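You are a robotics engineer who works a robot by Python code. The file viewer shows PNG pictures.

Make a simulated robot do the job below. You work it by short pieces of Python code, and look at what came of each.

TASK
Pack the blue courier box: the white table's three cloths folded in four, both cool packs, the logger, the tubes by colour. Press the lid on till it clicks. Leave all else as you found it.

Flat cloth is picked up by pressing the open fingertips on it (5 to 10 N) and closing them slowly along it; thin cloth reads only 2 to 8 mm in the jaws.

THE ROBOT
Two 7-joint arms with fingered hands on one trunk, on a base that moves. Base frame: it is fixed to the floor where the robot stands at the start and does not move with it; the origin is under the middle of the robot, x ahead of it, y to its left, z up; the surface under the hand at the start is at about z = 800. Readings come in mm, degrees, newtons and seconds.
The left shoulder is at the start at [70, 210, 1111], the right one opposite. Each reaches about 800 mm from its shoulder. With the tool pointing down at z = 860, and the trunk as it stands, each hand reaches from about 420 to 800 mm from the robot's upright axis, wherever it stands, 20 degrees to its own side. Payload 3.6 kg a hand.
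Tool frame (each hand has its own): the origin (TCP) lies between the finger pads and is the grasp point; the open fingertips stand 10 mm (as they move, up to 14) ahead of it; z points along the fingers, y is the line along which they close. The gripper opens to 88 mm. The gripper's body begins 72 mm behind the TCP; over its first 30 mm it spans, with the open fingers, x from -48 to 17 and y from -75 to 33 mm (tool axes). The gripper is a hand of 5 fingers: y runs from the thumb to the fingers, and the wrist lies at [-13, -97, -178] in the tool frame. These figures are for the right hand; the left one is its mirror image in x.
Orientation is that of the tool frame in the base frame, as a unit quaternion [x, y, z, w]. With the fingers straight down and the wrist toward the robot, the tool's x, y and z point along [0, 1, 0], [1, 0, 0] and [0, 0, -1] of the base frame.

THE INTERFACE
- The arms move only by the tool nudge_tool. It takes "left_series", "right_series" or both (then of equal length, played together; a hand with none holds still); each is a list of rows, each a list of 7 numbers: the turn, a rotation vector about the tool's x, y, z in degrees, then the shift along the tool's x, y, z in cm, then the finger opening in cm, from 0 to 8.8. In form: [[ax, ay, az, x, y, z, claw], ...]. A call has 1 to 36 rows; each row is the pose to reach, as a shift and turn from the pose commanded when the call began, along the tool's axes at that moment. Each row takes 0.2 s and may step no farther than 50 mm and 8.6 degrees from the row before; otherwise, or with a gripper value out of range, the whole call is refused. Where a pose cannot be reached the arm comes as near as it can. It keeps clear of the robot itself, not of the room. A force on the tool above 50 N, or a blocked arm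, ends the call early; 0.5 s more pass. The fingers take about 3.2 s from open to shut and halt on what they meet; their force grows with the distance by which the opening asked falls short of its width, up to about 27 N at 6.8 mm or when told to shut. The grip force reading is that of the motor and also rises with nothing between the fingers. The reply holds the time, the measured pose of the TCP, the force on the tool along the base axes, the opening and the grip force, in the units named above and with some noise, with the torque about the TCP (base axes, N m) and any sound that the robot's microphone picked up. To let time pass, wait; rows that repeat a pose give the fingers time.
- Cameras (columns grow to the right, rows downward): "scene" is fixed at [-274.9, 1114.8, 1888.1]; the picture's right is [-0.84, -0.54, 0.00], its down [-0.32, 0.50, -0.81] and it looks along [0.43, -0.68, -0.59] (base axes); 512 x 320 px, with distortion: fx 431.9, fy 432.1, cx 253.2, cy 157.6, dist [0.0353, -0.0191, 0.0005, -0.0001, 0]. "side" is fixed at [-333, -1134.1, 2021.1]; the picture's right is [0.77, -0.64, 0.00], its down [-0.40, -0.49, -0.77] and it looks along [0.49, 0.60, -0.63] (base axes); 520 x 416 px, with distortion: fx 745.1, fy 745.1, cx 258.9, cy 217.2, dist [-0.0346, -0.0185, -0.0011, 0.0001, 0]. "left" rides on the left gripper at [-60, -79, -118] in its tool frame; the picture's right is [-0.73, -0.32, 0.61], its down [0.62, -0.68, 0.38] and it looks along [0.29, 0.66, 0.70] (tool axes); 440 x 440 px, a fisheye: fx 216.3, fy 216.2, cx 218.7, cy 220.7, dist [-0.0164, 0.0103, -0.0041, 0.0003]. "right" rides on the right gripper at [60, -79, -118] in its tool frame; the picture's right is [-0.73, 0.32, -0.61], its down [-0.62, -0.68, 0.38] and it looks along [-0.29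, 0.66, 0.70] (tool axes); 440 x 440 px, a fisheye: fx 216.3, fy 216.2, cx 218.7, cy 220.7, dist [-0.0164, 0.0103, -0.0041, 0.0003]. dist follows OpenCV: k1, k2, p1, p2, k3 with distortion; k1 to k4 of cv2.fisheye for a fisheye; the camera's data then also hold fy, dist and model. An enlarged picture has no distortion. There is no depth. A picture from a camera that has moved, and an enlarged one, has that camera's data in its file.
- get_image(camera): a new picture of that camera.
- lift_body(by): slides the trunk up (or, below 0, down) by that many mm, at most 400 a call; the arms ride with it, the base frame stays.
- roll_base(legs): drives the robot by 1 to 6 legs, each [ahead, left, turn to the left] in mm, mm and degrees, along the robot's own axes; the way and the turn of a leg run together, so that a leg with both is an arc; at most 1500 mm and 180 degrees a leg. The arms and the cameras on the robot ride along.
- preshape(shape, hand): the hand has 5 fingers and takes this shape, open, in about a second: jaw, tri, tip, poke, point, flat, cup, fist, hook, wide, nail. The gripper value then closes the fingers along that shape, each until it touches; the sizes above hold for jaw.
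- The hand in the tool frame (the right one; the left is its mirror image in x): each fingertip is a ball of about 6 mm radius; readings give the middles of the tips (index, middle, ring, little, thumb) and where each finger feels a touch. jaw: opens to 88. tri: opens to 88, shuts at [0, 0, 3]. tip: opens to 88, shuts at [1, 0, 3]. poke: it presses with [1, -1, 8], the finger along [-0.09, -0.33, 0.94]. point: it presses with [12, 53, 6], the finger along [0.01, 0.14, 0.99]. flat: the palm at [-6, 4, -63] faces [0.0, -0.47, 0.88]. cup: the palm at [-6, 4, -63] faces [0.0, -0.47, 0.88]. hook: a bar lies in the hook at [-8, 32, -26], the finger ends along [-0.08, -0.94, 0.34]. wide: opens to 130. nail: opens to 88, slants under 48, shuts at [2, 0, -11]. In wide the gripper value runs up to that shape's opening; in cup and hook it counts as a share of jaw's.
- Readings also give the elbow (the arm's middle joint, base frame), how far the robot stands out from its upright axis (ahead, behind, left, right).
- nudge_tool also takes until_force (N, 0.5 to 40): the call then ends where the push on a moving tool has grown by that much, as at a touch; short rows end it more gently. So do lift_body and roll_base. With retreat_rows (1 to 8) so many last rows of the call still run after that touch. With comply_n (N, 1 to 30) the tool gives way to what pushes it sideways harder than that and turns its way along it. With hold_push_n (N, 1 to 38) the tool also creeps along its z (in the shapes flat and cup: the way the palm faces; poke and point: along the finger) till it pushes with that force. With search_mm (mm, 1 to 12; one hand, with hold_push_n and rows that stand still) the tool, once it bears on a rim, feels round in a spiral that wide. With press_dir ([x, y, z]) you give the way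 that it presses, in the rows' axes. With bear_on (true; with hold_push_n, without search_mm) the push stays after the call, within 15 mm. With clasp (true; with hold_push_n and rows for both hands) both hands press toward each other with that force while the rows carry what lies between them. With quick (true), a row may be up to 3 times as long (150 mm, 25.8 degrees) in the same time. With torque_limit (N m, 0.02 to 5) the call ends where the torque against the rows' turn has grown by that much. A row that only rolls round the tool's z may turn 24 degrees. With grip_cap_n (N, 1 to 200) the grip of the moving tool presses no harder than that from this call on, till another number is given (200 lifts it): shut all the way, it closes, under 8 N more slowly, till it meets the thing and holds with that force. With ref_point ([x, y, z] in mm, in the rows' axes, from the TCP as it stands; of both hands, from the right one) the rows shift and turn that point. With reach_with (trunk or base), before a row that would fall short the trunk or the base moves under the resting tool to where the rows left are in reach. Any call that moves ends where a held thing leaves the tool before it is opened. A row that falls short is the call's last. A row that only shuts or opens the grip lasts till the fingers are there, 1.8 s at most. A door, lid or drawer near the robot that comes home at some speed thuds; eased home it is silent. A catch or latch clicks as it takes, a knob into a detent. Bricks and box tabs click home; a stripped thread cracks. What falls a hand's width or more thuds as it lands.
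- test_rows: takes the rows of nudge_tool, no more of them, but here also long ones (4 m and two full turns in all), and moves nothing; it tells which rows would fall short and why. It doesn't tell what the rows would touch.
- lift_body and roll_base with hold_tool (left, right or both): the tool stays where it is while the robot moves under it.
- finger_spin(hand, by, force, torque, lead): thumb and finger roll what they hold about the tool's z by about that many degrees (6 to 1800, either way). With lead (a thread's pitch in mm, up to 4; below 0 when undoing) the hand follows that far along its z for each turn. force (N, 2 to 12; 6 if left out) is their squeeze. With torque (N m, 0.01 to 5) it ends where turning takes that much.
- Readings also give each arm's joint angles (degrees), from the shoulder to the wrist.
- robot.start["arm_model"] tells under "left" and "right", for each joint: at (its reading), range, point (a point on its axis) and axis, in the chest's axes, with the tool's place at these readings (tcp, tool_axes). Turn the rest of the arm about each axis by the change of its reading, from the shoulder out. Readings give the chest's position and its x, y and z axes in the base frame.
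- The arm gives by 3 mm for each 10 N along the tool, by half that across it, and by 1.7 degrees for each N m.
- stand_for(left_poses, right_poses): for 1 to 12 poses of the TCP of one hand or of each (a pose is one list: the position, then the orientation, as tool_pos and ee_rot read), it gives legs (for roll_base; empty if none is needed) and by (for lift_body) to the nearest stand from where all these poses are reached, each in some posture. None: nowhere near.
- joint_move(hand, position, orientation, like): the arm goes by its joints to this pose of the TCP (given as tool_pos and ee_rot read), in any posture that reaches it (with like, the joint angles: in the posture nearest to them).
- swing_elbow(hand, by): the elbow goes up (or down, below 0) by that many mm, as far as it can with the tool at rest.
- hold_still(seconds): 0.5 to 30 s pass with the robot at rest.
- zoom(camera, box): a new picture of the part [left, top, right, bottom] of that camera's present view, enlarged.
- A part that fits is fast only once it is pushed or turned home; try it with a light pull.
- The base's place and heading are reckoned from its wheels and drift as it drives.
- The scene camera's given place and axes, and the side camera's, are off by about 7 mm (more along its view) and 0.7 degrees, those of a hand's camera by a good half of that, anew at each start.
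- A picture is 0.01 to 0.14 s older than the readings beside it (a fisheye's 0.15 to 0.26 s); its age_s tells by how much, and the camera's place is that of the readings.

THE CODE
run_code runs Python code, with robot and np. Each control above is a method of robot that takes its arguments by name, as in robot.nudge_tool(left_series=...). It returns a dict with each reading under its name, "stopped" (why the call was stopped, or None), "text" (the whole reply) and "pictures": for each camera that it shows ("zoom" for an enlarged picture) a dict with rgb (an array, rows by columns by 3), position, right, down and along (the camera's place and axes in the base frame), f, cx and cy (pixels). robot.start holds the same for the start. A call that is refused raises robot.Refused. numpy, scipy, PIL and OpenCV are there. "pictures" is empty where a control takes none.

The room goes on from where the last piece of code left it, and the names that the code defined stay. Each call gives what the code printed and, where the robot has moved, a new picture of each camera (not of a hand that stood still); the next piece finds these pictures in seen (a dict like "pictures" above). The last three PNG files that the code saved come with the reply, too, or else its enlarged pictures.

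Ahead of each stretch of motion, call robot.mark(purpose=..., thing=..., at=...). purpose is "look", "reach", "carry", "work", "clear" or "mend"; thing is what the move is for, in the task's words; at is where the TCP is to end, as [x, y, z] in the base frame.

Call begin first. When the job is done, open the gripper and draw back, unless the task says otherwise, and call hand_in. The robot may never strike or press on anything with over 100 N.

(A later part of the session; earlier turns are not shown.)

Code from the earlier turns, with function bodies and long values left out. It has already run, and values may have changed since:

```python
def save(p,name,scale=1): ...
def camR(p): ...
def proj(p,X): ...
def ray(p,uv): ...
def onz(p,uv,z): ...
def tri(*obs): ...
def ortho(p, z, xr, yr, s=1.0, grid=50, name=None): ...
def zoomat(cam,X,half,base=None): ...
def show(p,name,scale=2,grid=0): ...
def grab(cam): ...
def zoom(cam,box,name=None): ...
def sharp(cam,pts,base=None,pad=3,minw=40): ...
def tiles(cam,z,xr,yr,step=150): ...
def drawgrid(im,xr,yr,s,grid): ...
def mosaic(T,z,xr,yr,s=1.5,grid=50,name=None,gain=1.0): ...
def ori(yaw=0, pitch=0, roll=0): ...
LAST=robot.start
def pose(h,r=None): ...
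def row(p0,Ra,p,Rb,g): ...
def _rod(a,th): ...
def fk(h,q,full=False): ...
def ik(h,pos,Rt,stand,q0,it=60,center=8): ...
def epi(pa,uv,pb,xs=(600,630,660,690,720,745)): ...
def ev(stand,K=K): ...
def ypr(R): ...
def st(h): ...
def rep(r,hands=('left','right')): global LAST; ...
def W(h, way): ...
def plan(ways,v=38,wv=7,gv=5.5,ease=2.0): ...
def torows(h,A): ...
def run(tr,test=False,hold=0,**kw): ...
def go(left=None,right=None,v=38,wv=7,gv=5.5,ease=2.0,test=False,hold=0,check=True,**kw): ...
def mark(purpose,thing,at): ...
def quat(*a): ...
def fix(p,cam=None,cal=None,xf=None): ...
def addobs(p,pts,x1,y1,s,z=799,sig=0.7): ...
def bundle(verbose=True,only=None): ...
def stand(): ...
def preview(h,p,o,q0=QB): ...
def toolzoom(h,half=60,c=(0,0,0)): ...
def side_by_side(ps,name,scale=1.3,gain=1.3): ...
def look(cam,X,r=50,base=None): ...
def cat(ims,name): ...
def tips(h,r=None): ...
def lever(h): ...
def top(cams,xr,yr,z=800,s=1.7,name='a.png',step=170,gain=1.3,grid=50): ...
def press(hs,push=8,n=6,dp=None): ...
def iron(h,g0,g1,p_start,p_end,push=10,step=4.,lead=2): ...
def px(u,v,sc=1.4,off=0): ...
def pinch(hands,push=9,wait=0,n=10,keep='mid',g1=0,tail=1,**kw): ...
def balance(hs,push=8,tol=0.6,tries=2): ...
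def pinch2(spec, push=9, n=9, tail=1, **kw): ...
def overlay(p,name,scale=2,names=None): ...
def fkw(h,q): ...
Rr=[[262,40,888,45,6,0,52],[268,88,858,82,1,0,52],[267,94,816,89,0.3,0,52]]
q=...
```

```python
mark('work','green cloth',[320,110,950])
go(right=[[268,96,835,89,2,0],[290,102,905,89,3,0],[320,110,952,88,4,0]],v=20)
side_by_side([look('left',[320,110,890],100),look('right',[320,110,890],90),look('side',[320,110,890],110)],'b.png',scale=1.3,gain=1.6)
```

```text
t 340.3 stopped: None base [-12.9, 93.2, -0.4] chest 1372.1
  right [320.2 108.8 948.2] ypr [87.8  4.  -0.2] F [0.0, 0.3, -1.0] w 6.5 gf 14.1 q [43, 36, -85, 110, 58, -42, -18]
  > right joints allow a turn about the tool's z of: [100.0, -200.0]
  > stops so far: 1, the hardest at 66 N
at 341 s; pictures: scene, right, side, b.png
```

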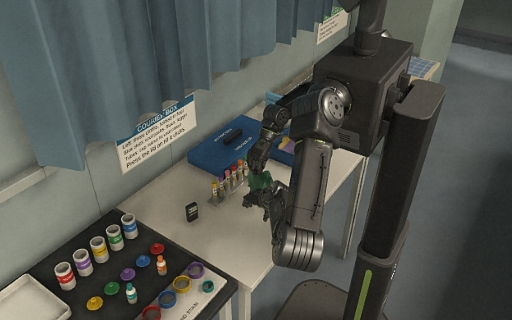

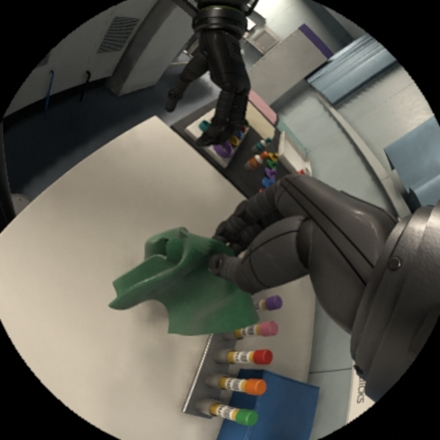

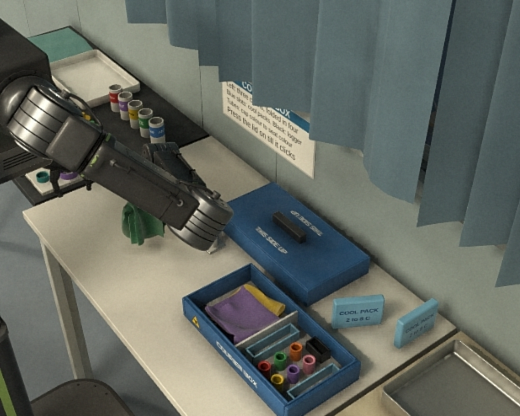

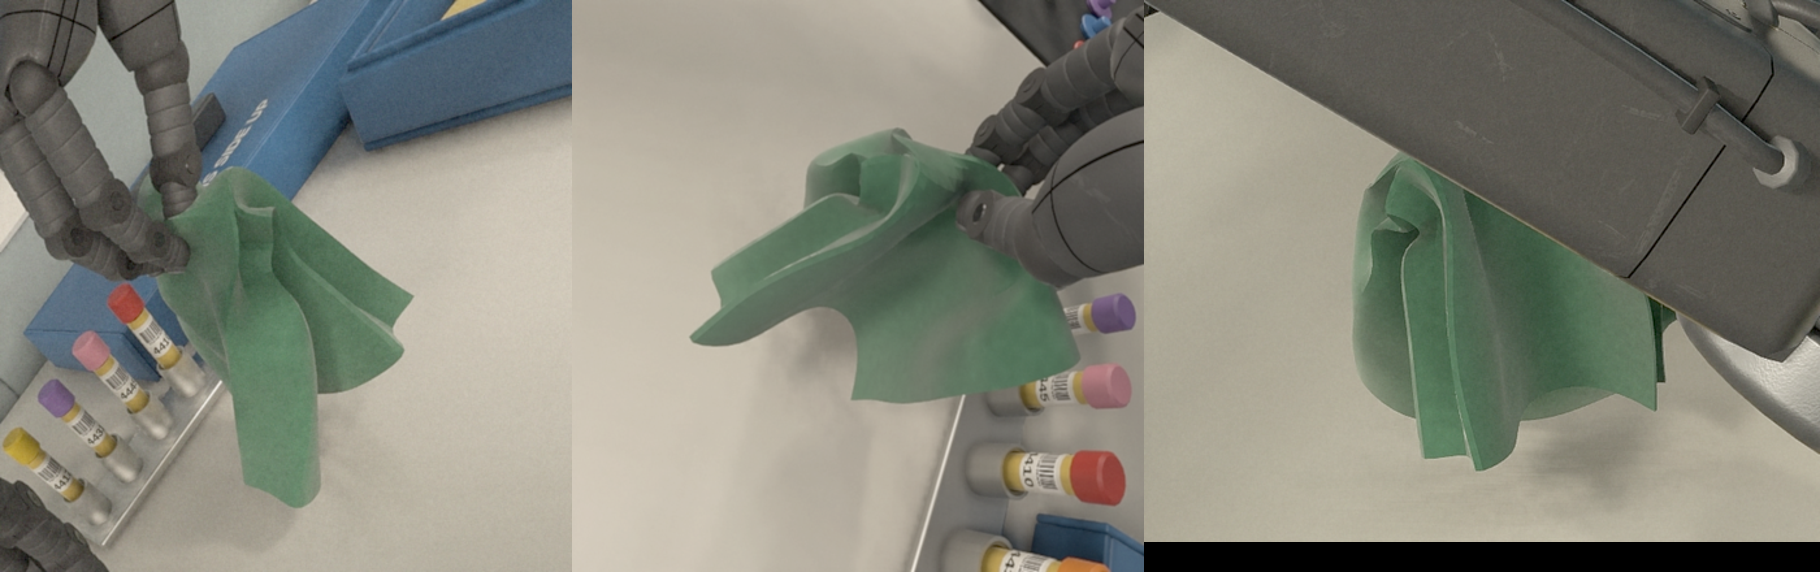

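```python
mark('work','green cloth',[352,-15,834])
Rr=[[285,125,944,88,5,0],[268,125,920,88,6,0],[292,95,885,88,9,0],[335,35,845,88,13,0],[352,-15,834,87,14,0]]
go(right=Rr,v=20)
side_by_side([look('left',[340,40,815],100),look('scene',[340,40,815],100),look('side',[340,40,815],100)],'b.png',scale=1.25,gain=1.6)
```

```text
t 345.0 stopped: None base [-12.9, 93.2, -0.4] chest 1371.0
  right [352.3 -15.6 833.8] ypr [86.9 14.1  0.2] F [-1.2, 0.5, -1.3] w 6.5 gf 13.8 q [30, 43, -78, 80, 118, -33, -95]
  > right joints allow a turn about the tool's z of: [80.0, -200.0]
  > stops so far: 1, the hardest at 66 N
at 345 s; pictures: scene, right, side, b.png
```

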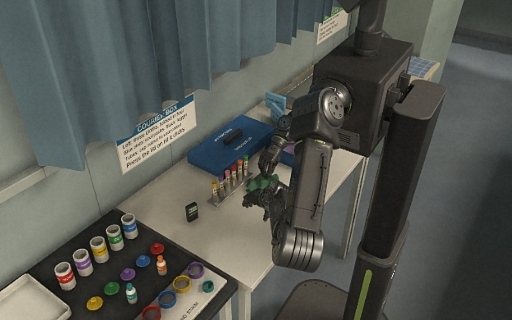

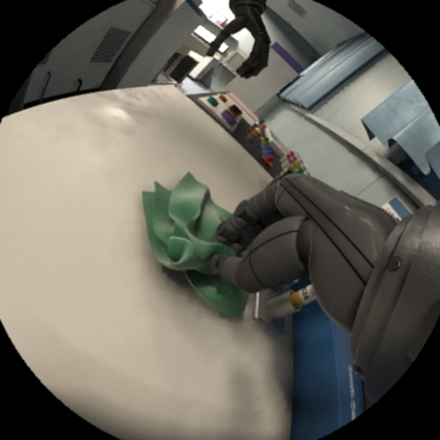

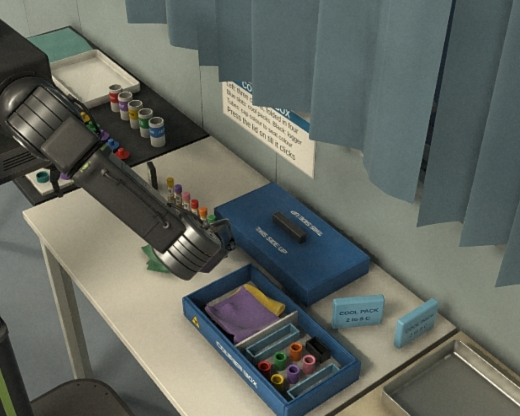

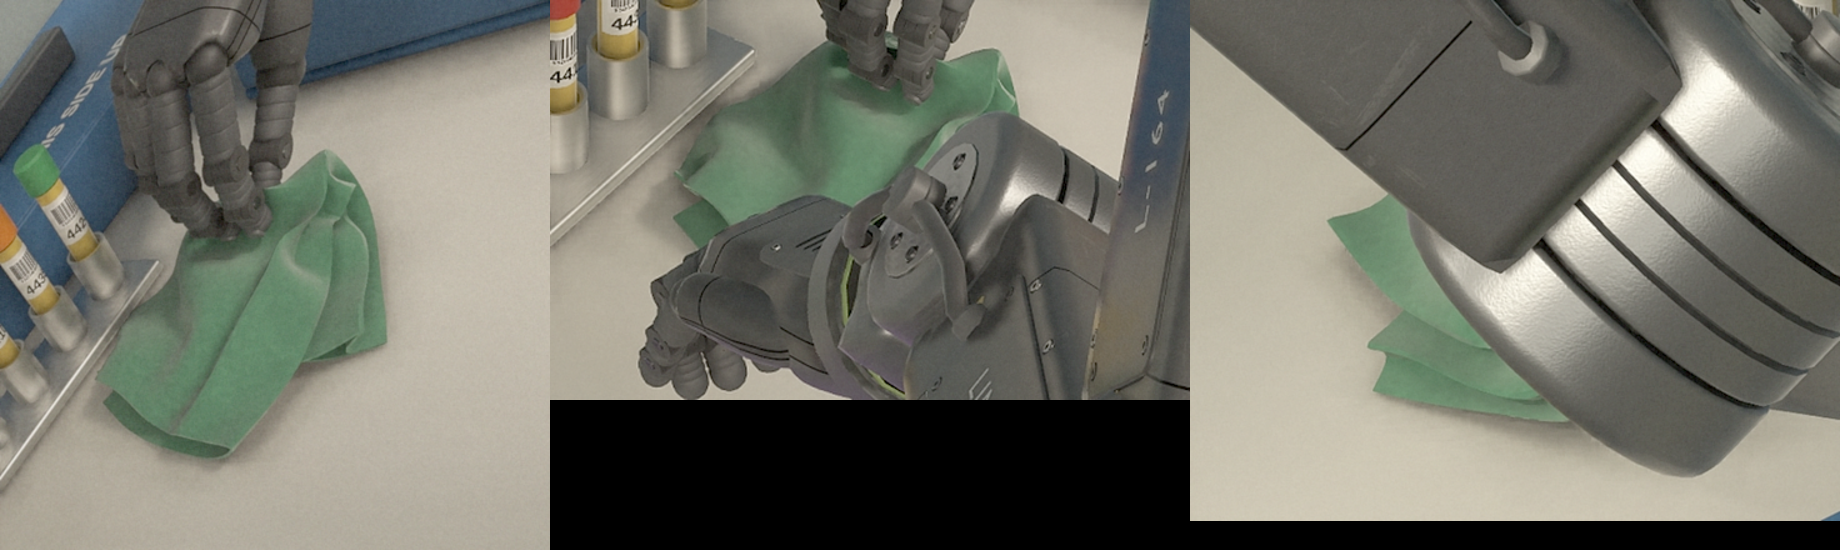

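```python
T=top(['left','right','scene'],(260,450),(-70,150),z=806,s=2.7,name='a.png',step=110,gain=1.6,grid=20)
side_by_side([look('right',[345,30,815],90),look('side',[353,-240,815],110)],'b.png',scale=1.6,gain=1.6)
```

```text
at 345 s; pictures: a.png, b.png
```

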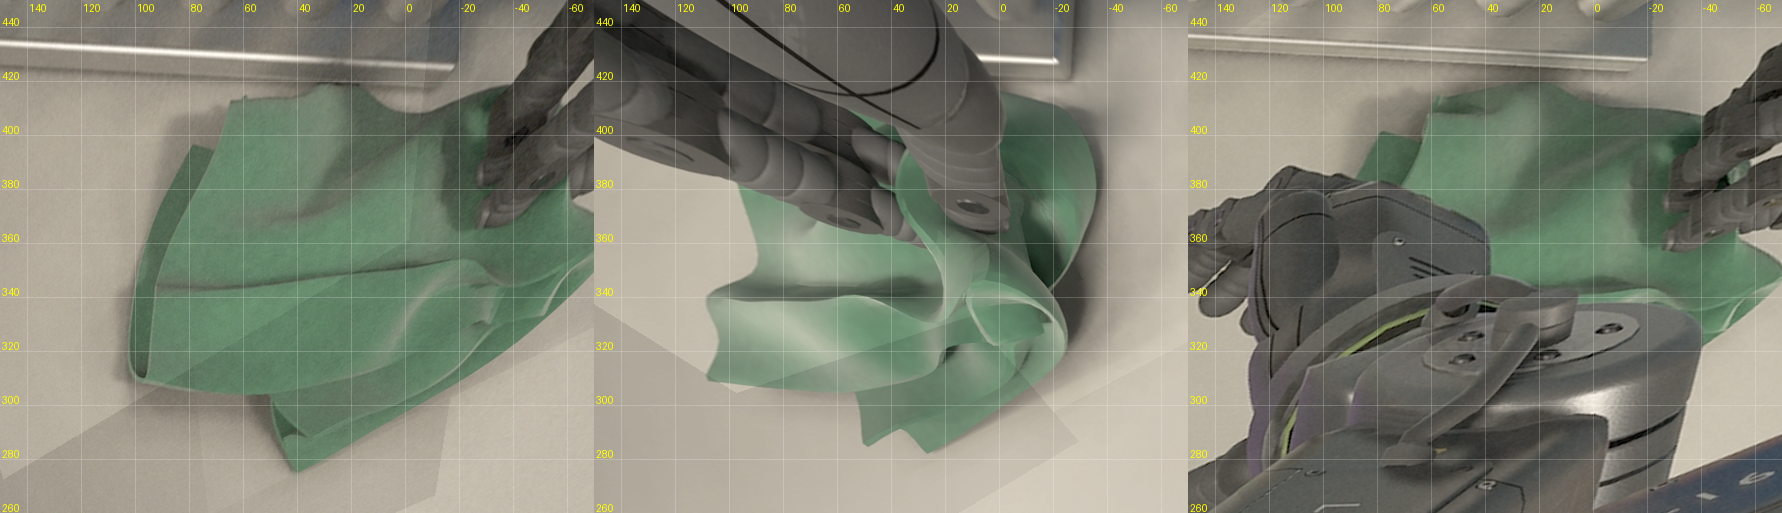

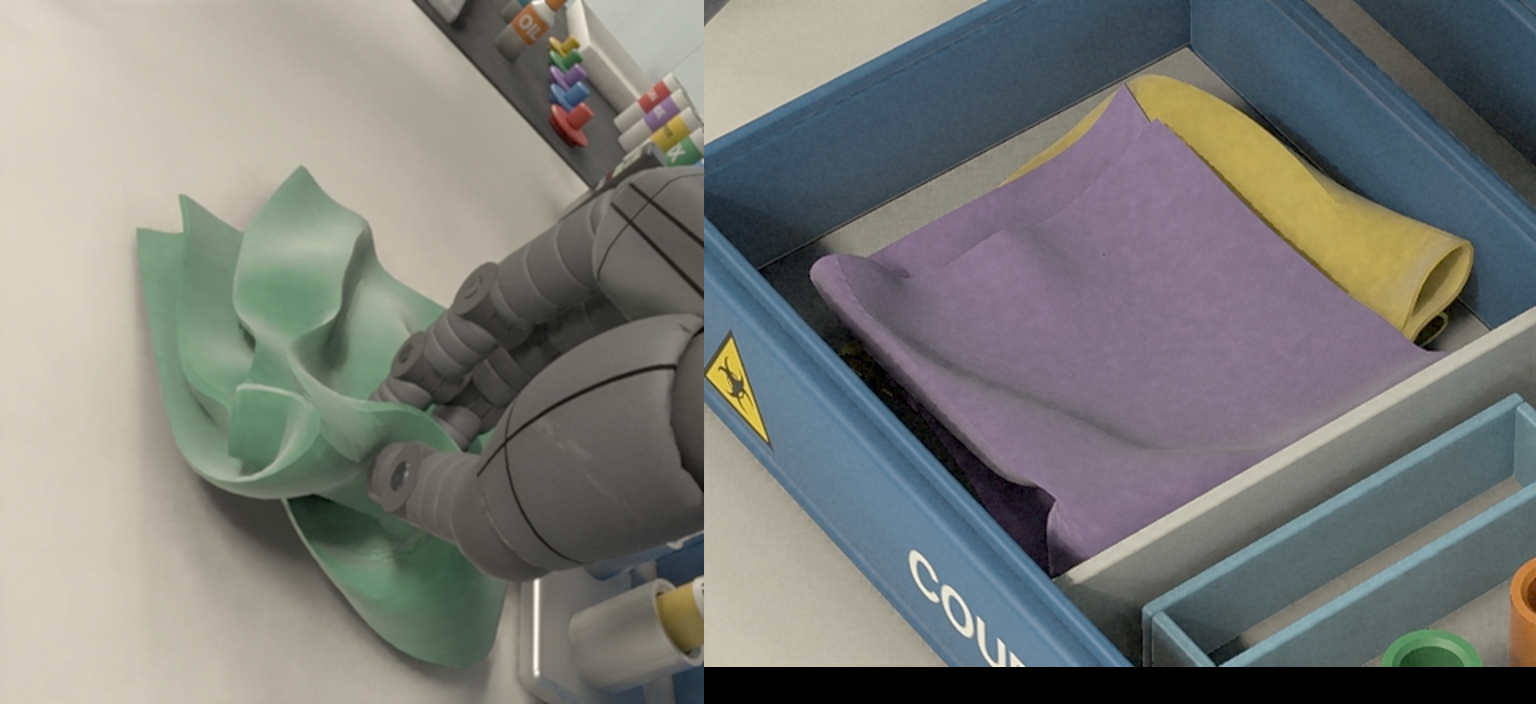

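```python
mark('carry','green cloth',[338,-92,832])
rep(robot.lift_body(by=-45,hold_tool='right'))
go(right=[[344,-50,830,87,14,0],[338,-92,830,87,14,0]],v=20)
T=top(['left','right','scene'],(250,440),(-150,70),z=806,s=2.7,name='a.png',step=110,gain=1.6,grid=20)
side_by_side([look('right',[335,-50,815],90),look('left',[335,-50,815],90),look('scene',[335,-50,815],90)],'b.png',scale=1.3,gain=1.6)
```

```text
t 346.3 stopped: None base [-12.9, 93.2, -0.4] chest 1326.5
  left [231.8 260.  885.5] ypr [-25.1   8.   -0. ] F [-0.3, 0.7, 0.3] w 57.0 gf 0.0 q [-34, 55, -34, 134, -20, -39, 52]
  right [352.1 -15.8 833.7] ypr [86.9 14.   0. ] F [-1.1, 0.1, -0.8] w 6.5 gf 13.9 q [36, 48, -82, 91, 114, -30, -85]
  > stops so far: 1, the hardest at 66 N
t 348.1 stopped: None base [-12.9, 93.2, -0.4] chest 1326.5
  right [337.9 -91.8 830.3] ypr [86.9 14.1  0.2] F [-1.0, 1.0, -1.1] w 6.5 gf 13.8 q [28, 56, -73, 89, 123, -38, -99]
  > right joints allow a turn about the tool's z of: [90.0, -200.0]
  > stops so far: 1, the hardest at 66 N
at 348 s; pictures: scene, right, left, side, a.png, b.png
```

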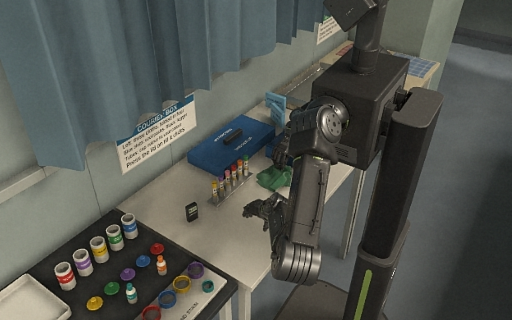

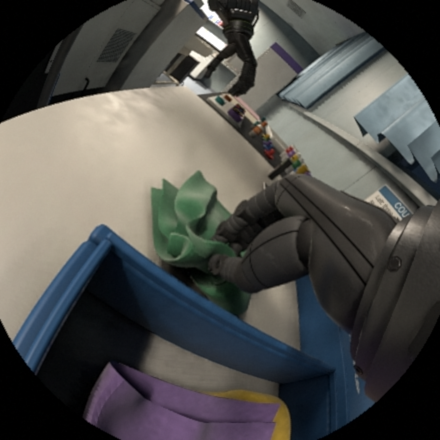

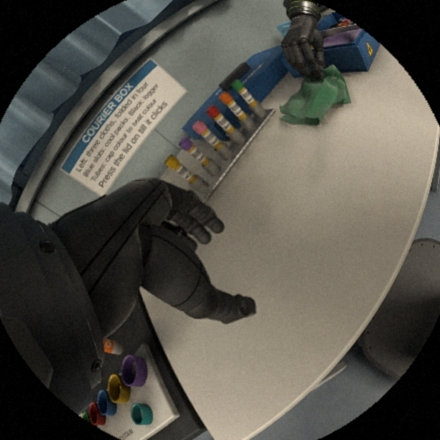

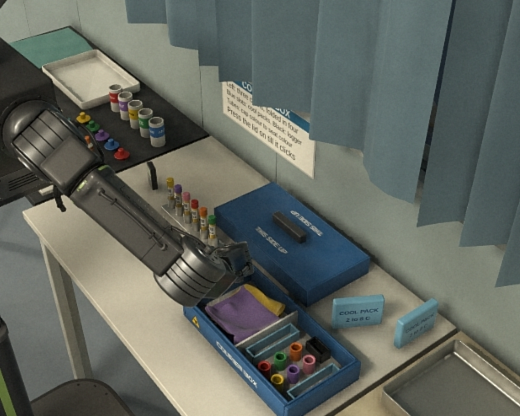

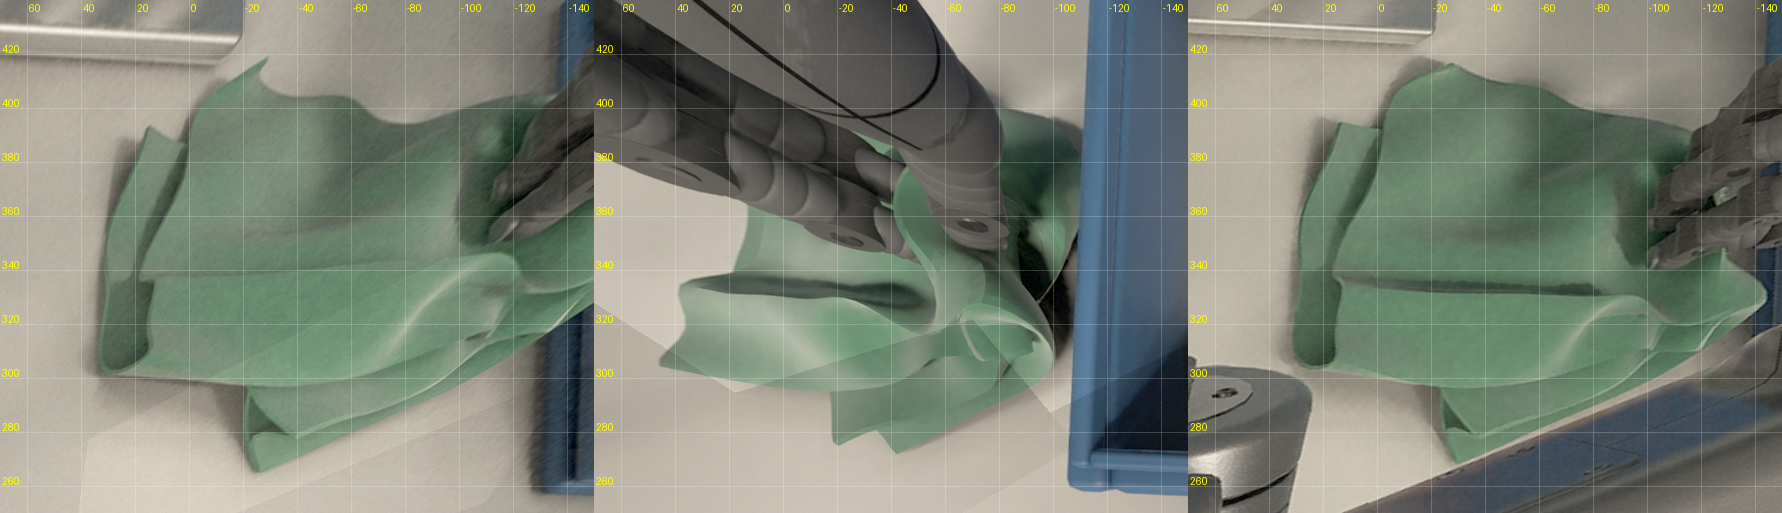

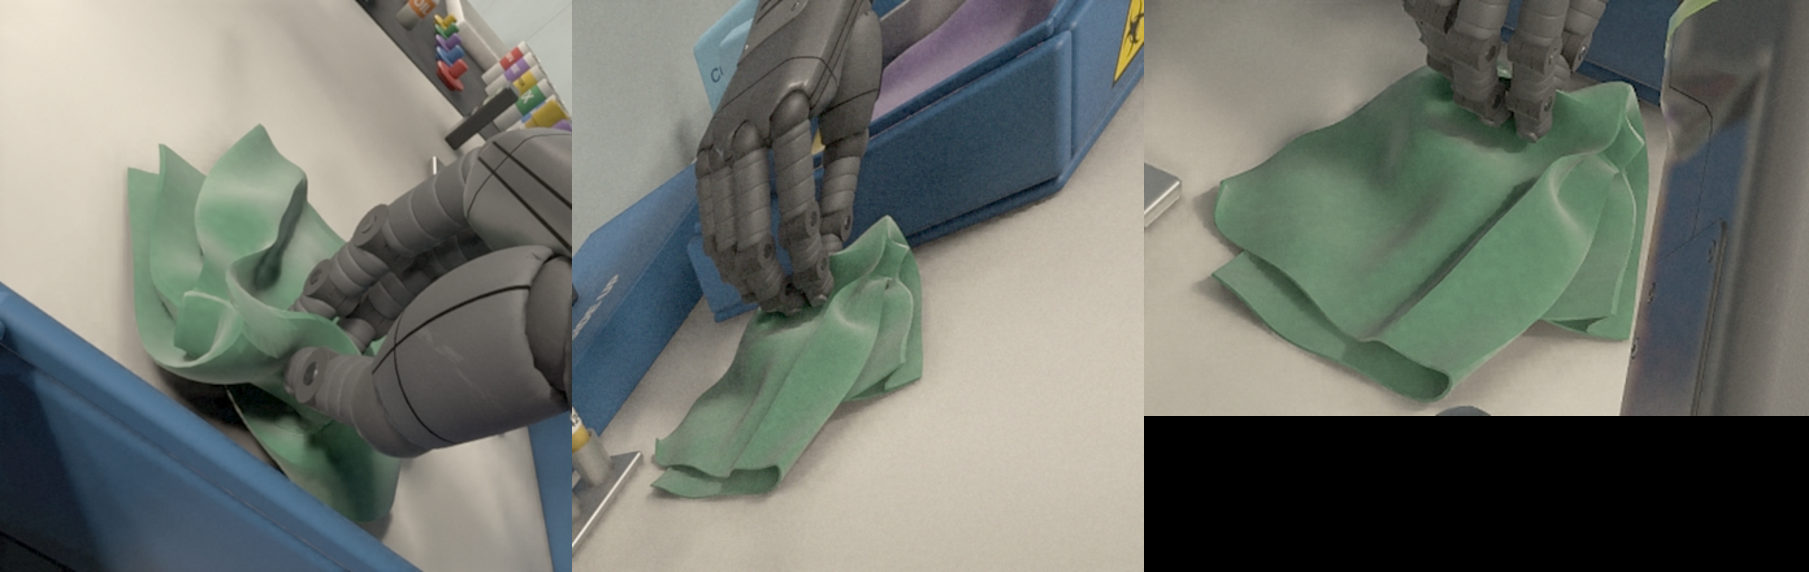

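```python
mark('carry','green cloth',[352,-288,866])
Rr=[[342,-98,868,86,14,0],[349,-150,898,86,16,0],[352,-225,902,86,18,0],[352,-275,886,86,20,0],[352,-288,866,86,20,0]]
go(right=Rr,v=22)
T=top(['right','side'],(240,460),(-350,-120),z=830,s=3,name='a.png',step=110,gain=1.6,grid=20)
side_by_side([look('right',[350,-240,840],90),look('side',[350,-240,840],100),look('scene',[350,-240,840],100)],'b.png',scale=1.3,gain=1.6)
```

```text
t 352.2 stopped: None base [-12.9, 93.2, -0.4] chest 1326.3
  right [ 352.9 -288.3  865.7] ypr [86.3 19.8 -0. ] F [-1.4, 1.0, -1.2] w 6.3 gf 13.6 q [28, 63, -64, 59, 144, -73, -127]
  > right joints allow a turn about the tool's z of: [90.0, -20.0]
  > stops so far: 1, the hardest at 66 N
at 352 s; pictures: scene, right, side, a.png, b.png
```

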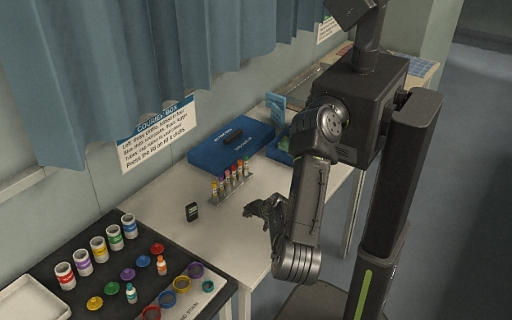

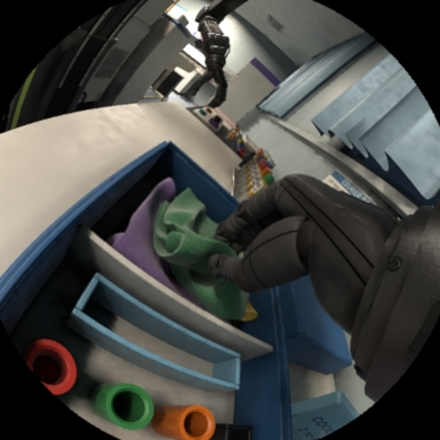

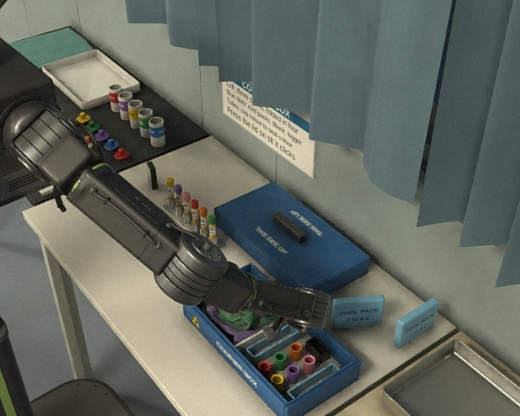

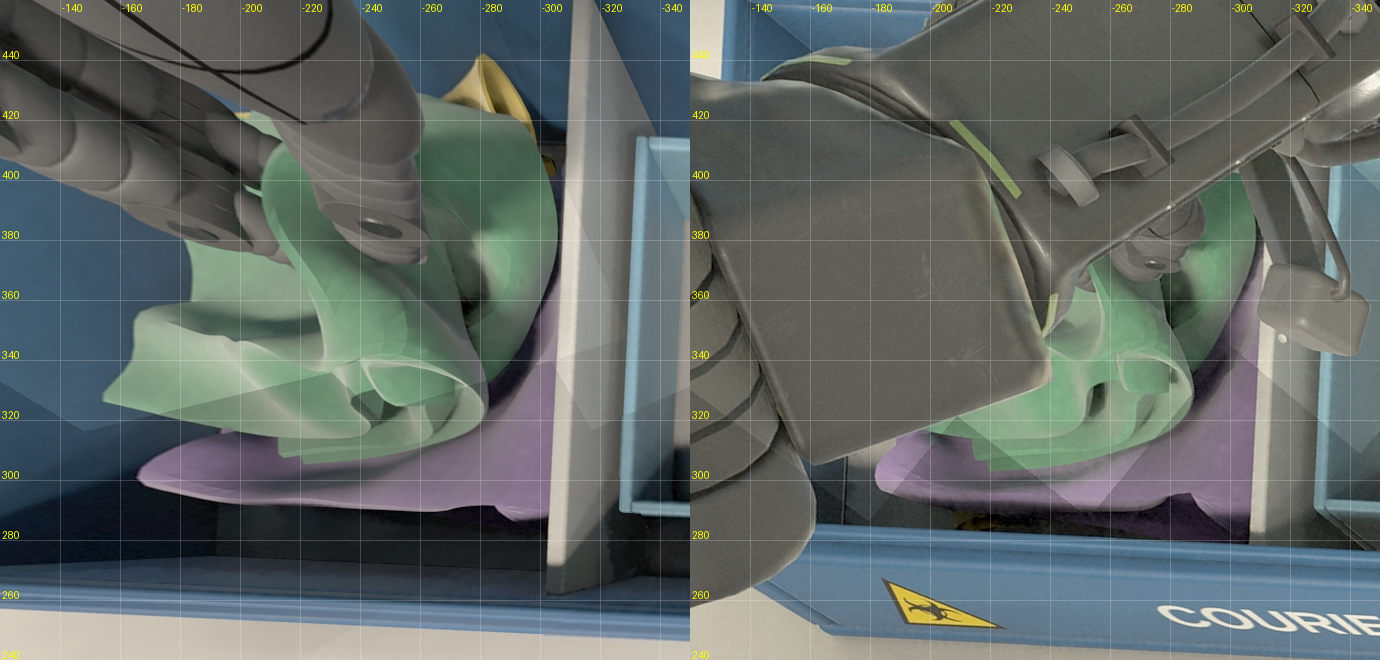

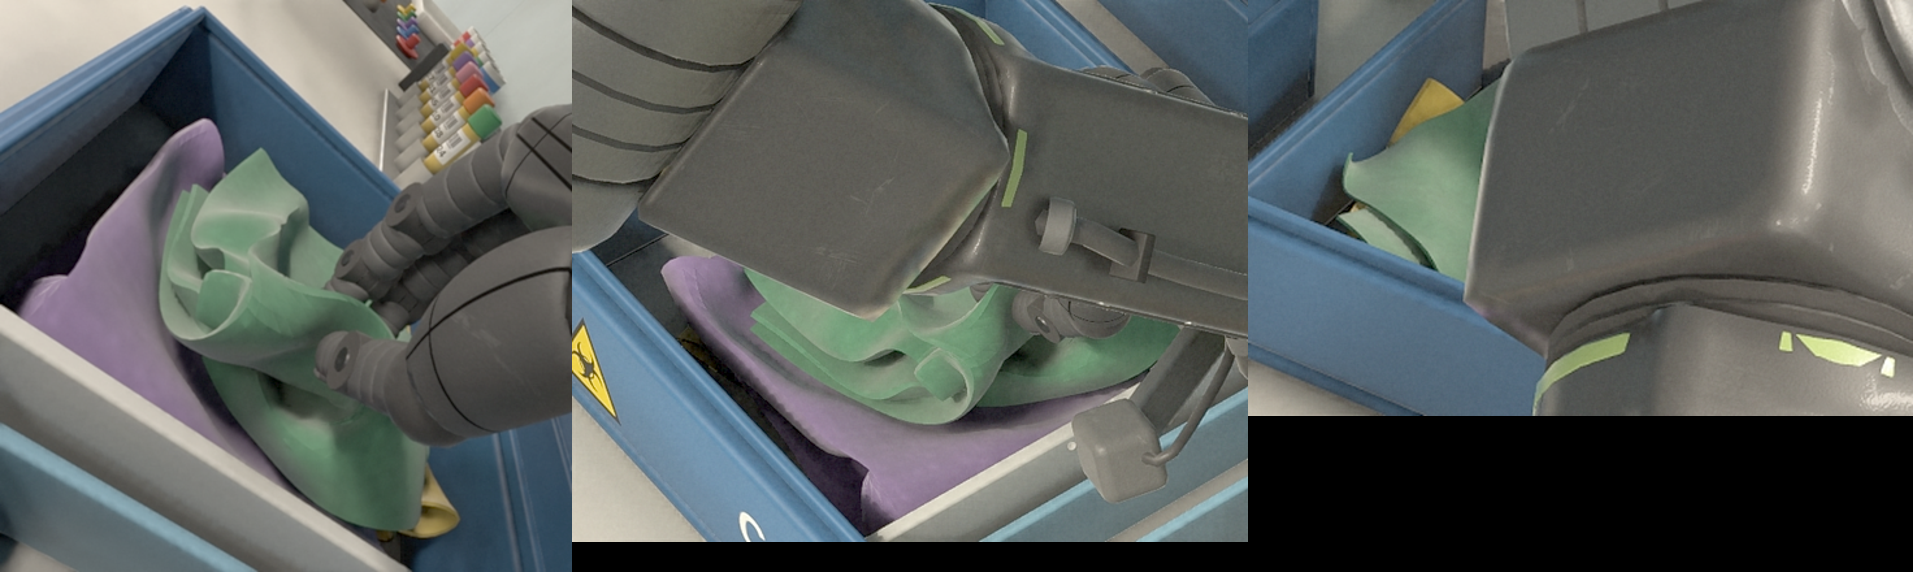

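```python
mark('mend','green cloth',[350,-208,955])
Rr=[[352,-272,895,86,15,0],[351,-235,940,87,8,0],[350,-208,955,87,4,0]]
go(right=Rr,v=20)
side_by_side([look('right',[350,-208,895],80),look('side',[350,-208,895],95),look('scene',[350,-208,895],95)],'b.png',scale=1.3,gain=1.6)
side_by_side([look('left',[350,-208,895],95)],'a.png',scale=1.5,gain=1.6)
```

```text
t 354.6 stopped: None base [-12.9, 93.2, -0.4] chest 1326.3
  right [ 350.6 -207.4  955.9] ypr [86.8  4.1  0. ] F [0.1, 0.2, -0.5] w 6.3 gf 14.2 q [35, 78, -65, 104, 118, -51, -85]
  > right joints allow a turn about the tool's z of: [30.0, -150.0]
  > stops so far: 1, the hardest at 66 N
at 355 s; pictures: scene, right, side, b.png, a.png
```

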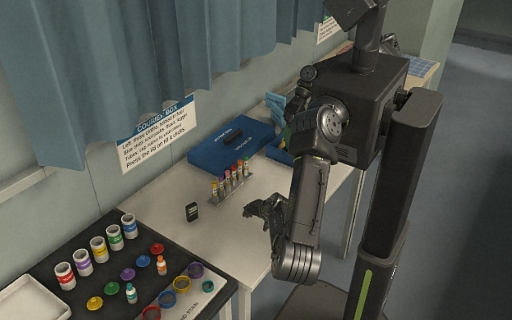

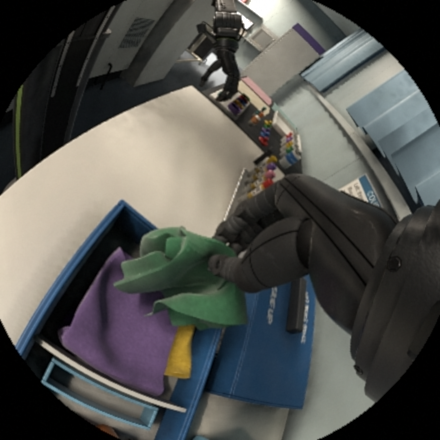

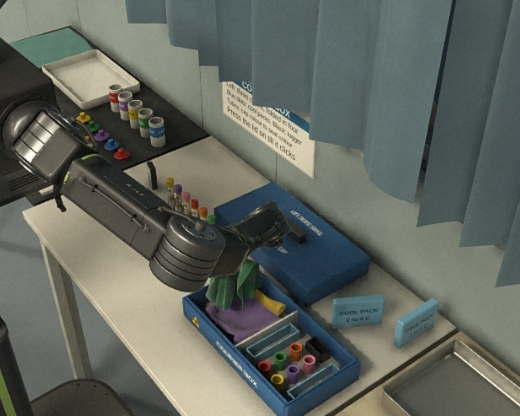

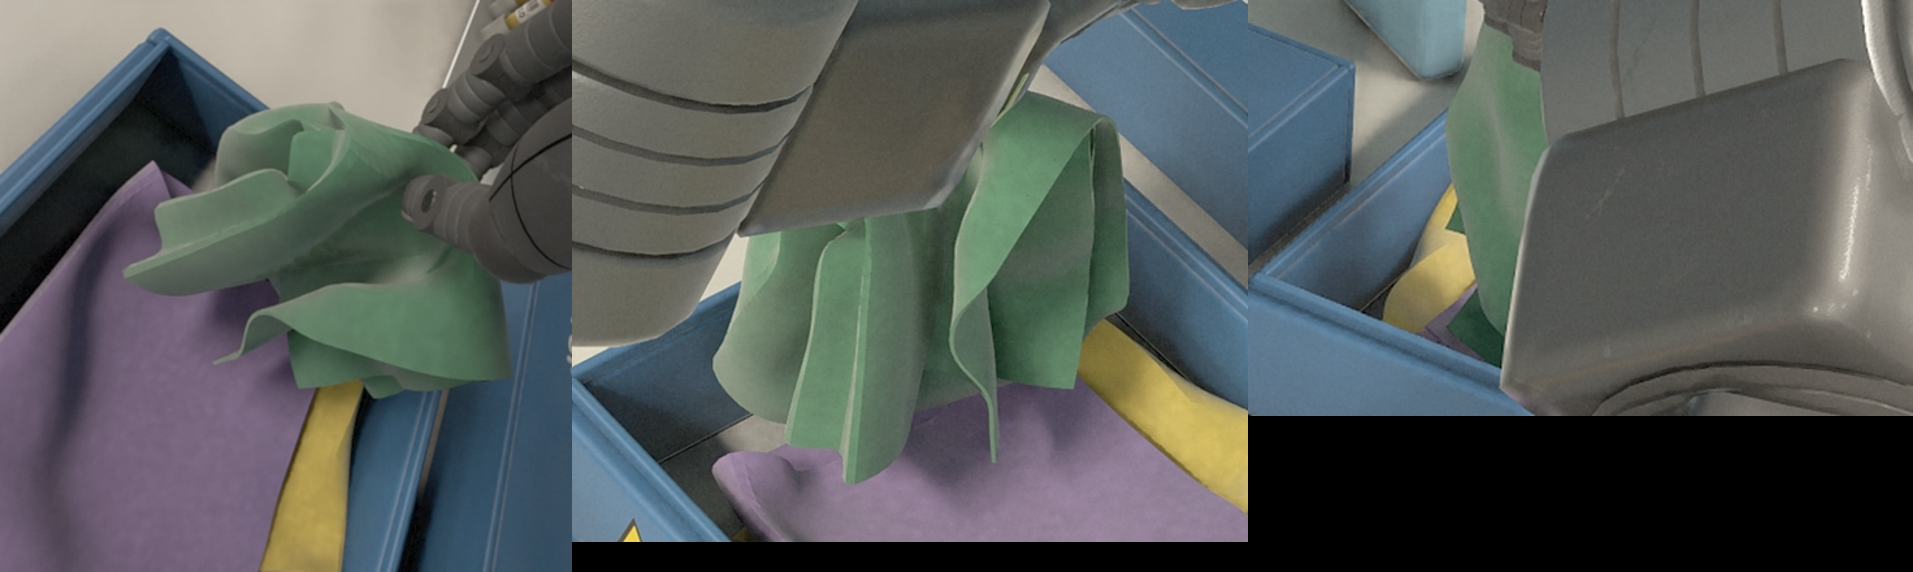

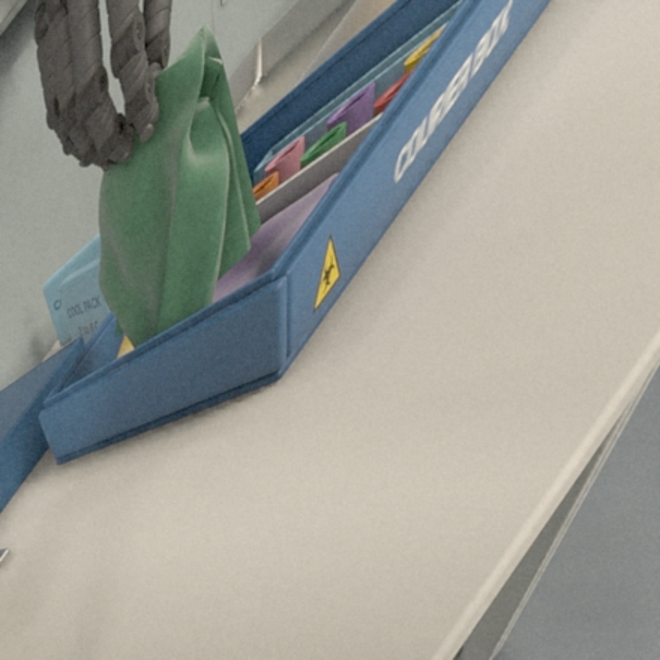

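```python
mark('carry','green cloth',[349,-196,862])
Rr=[[349,-255,957,87,4,0],[348,-284,950,87,3,0],[348,-280,932,87,0,0],[348,-240,897,87,-8,0],[349,-196,864,87,-15,0]]
go(right=Rr,v=18)
T=top(['right','side'],(240,460),(-350,-120),z=828,s=3,name='a.png',step=110,gain=1.6,grid=20)
side_by_side([look('right',[350,-250,840],80),look('side',[350,-250,840],90),look('scene',[350,-240,840],100)],'b.png',scale=1.3,gain=1.6)
```

```text
t 358.5 stopped: None base [-12.9, 93.2, -0.4] chest 1326.9
  right [ 349.2 -196.1  864.1] ypr [ 87.2 -14.9  -0.1] F [1.1, -0.8, 0.2] w 5.9 gf 14.0 q [38, 66, -76, 101, 83, -48, -60]
  > right joints allow a turn about the tool's z of: [150.0, -150.0]
  > stops so far: 1, the hardest at 66 N
at 359 s; pictures: scene, right, side, a.png, b.png
```

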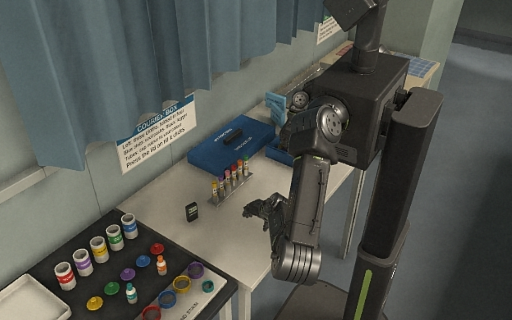

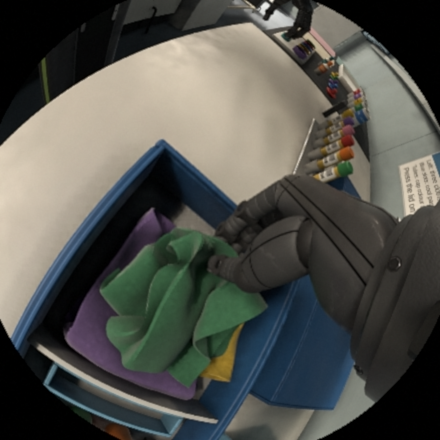

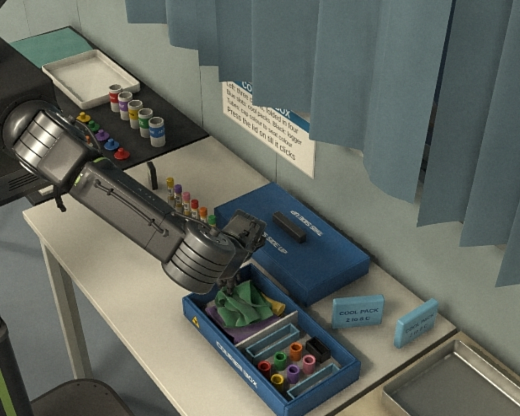

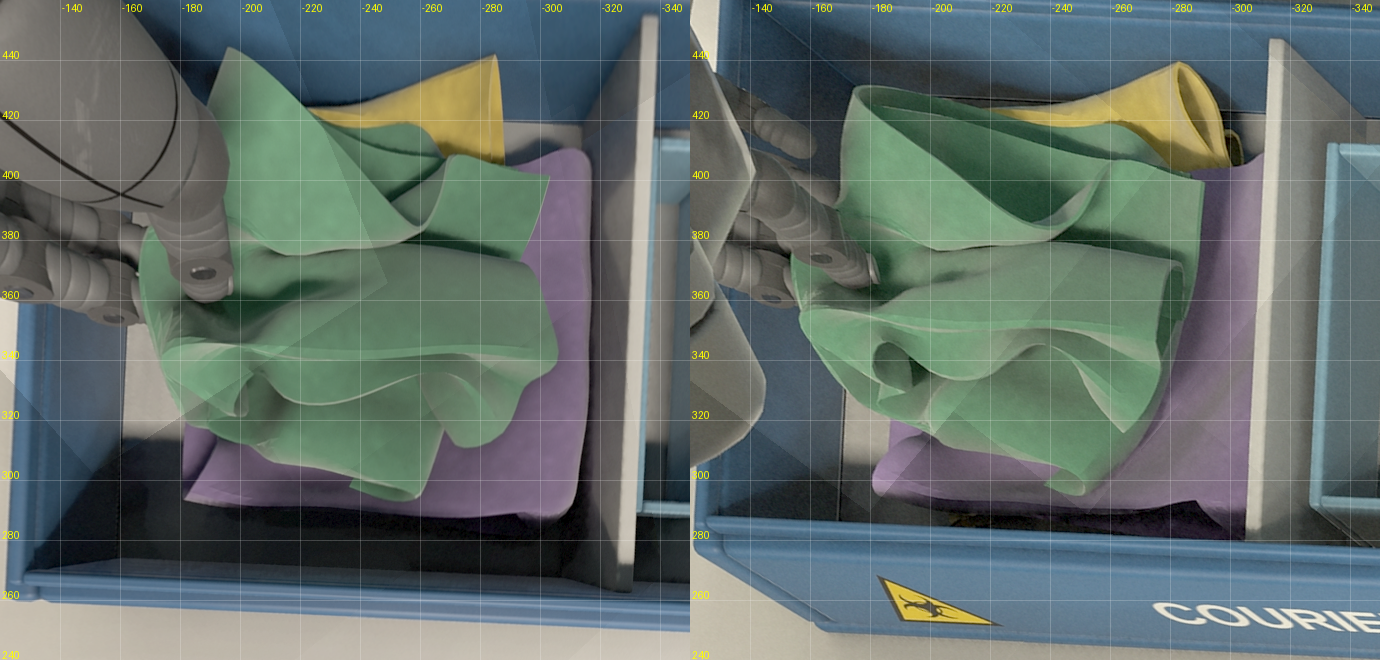

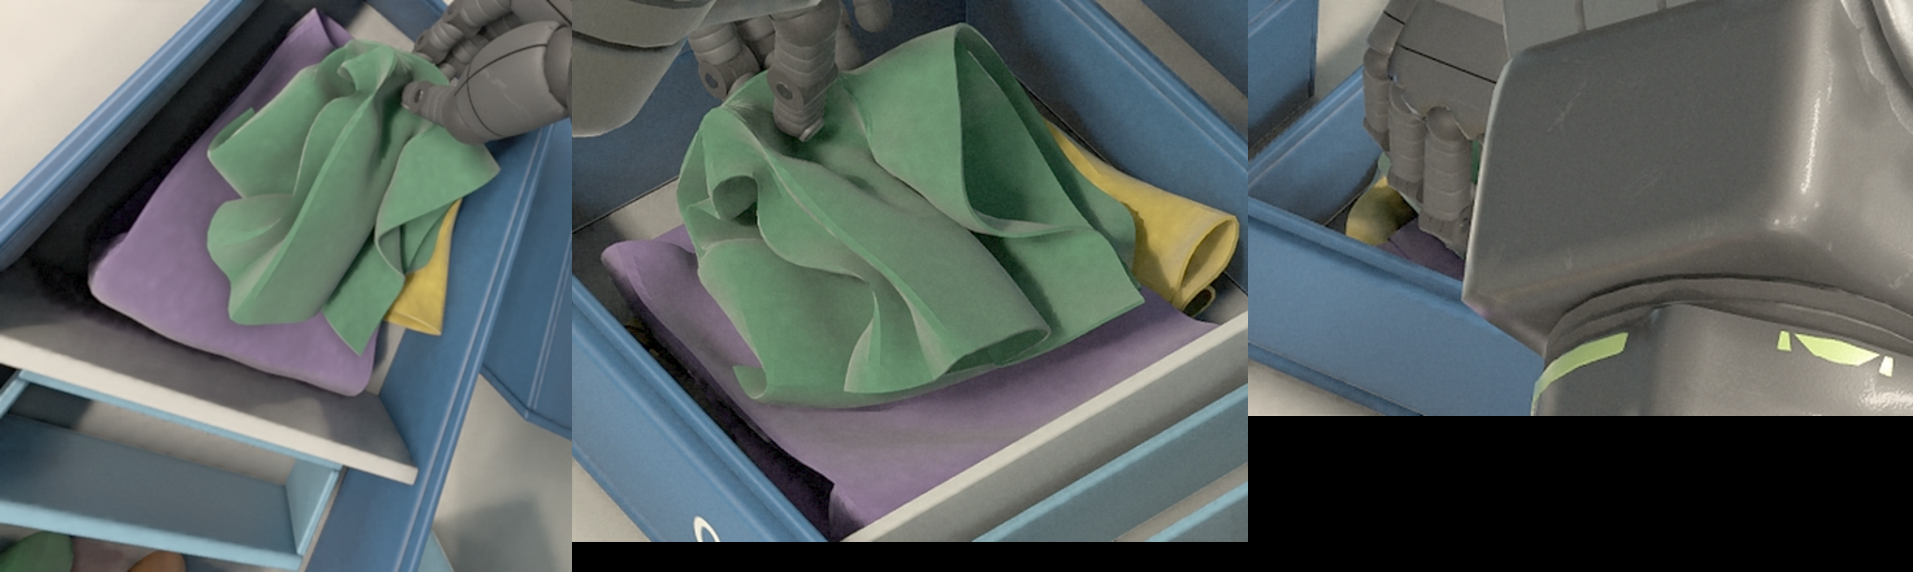

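```python
mark('clear','green cloth',[345,-200,935])
Rr=[[349,-193,855,87,-15,0,0],[349,-190,855,87,-15,0,14],[349,-180,868,87,-13,0,20],[349,-168,892,87,-8,0,20],[345,-200,935,80,0,0,20]]
go(right=Rr,v=20)
T=top(['right','side'],(240,460),(-350,-120),z=828,s=3,name='a.png',step=110,gain=1.6,grid=20)
side_by_side([look('right',[350,-240,830],80),look('side',[350,-240,835],90),look('scene',[350,-240,840],100)],'b.png',scale=1.3,gain=1.6)
```

```text
t 361.4 stopped: None base [-12.9, 93.2, -0.4] chest 1326.9
  right [ 345.1 -199.9  934.6] ypr [79.9 -0.3 -0.3] F [-0.2, 0.2, -0.2] w 20.9 gf 0.1 q [34, 78, -68, 108, 108, -43, -72]
  > right joints allow a turn about the tool's z of: [20.0, -170.0]
  > stops so far: 1, the hardest at 66 N
at 361 s; pictures: scene, right, side, a.png, b.png
```

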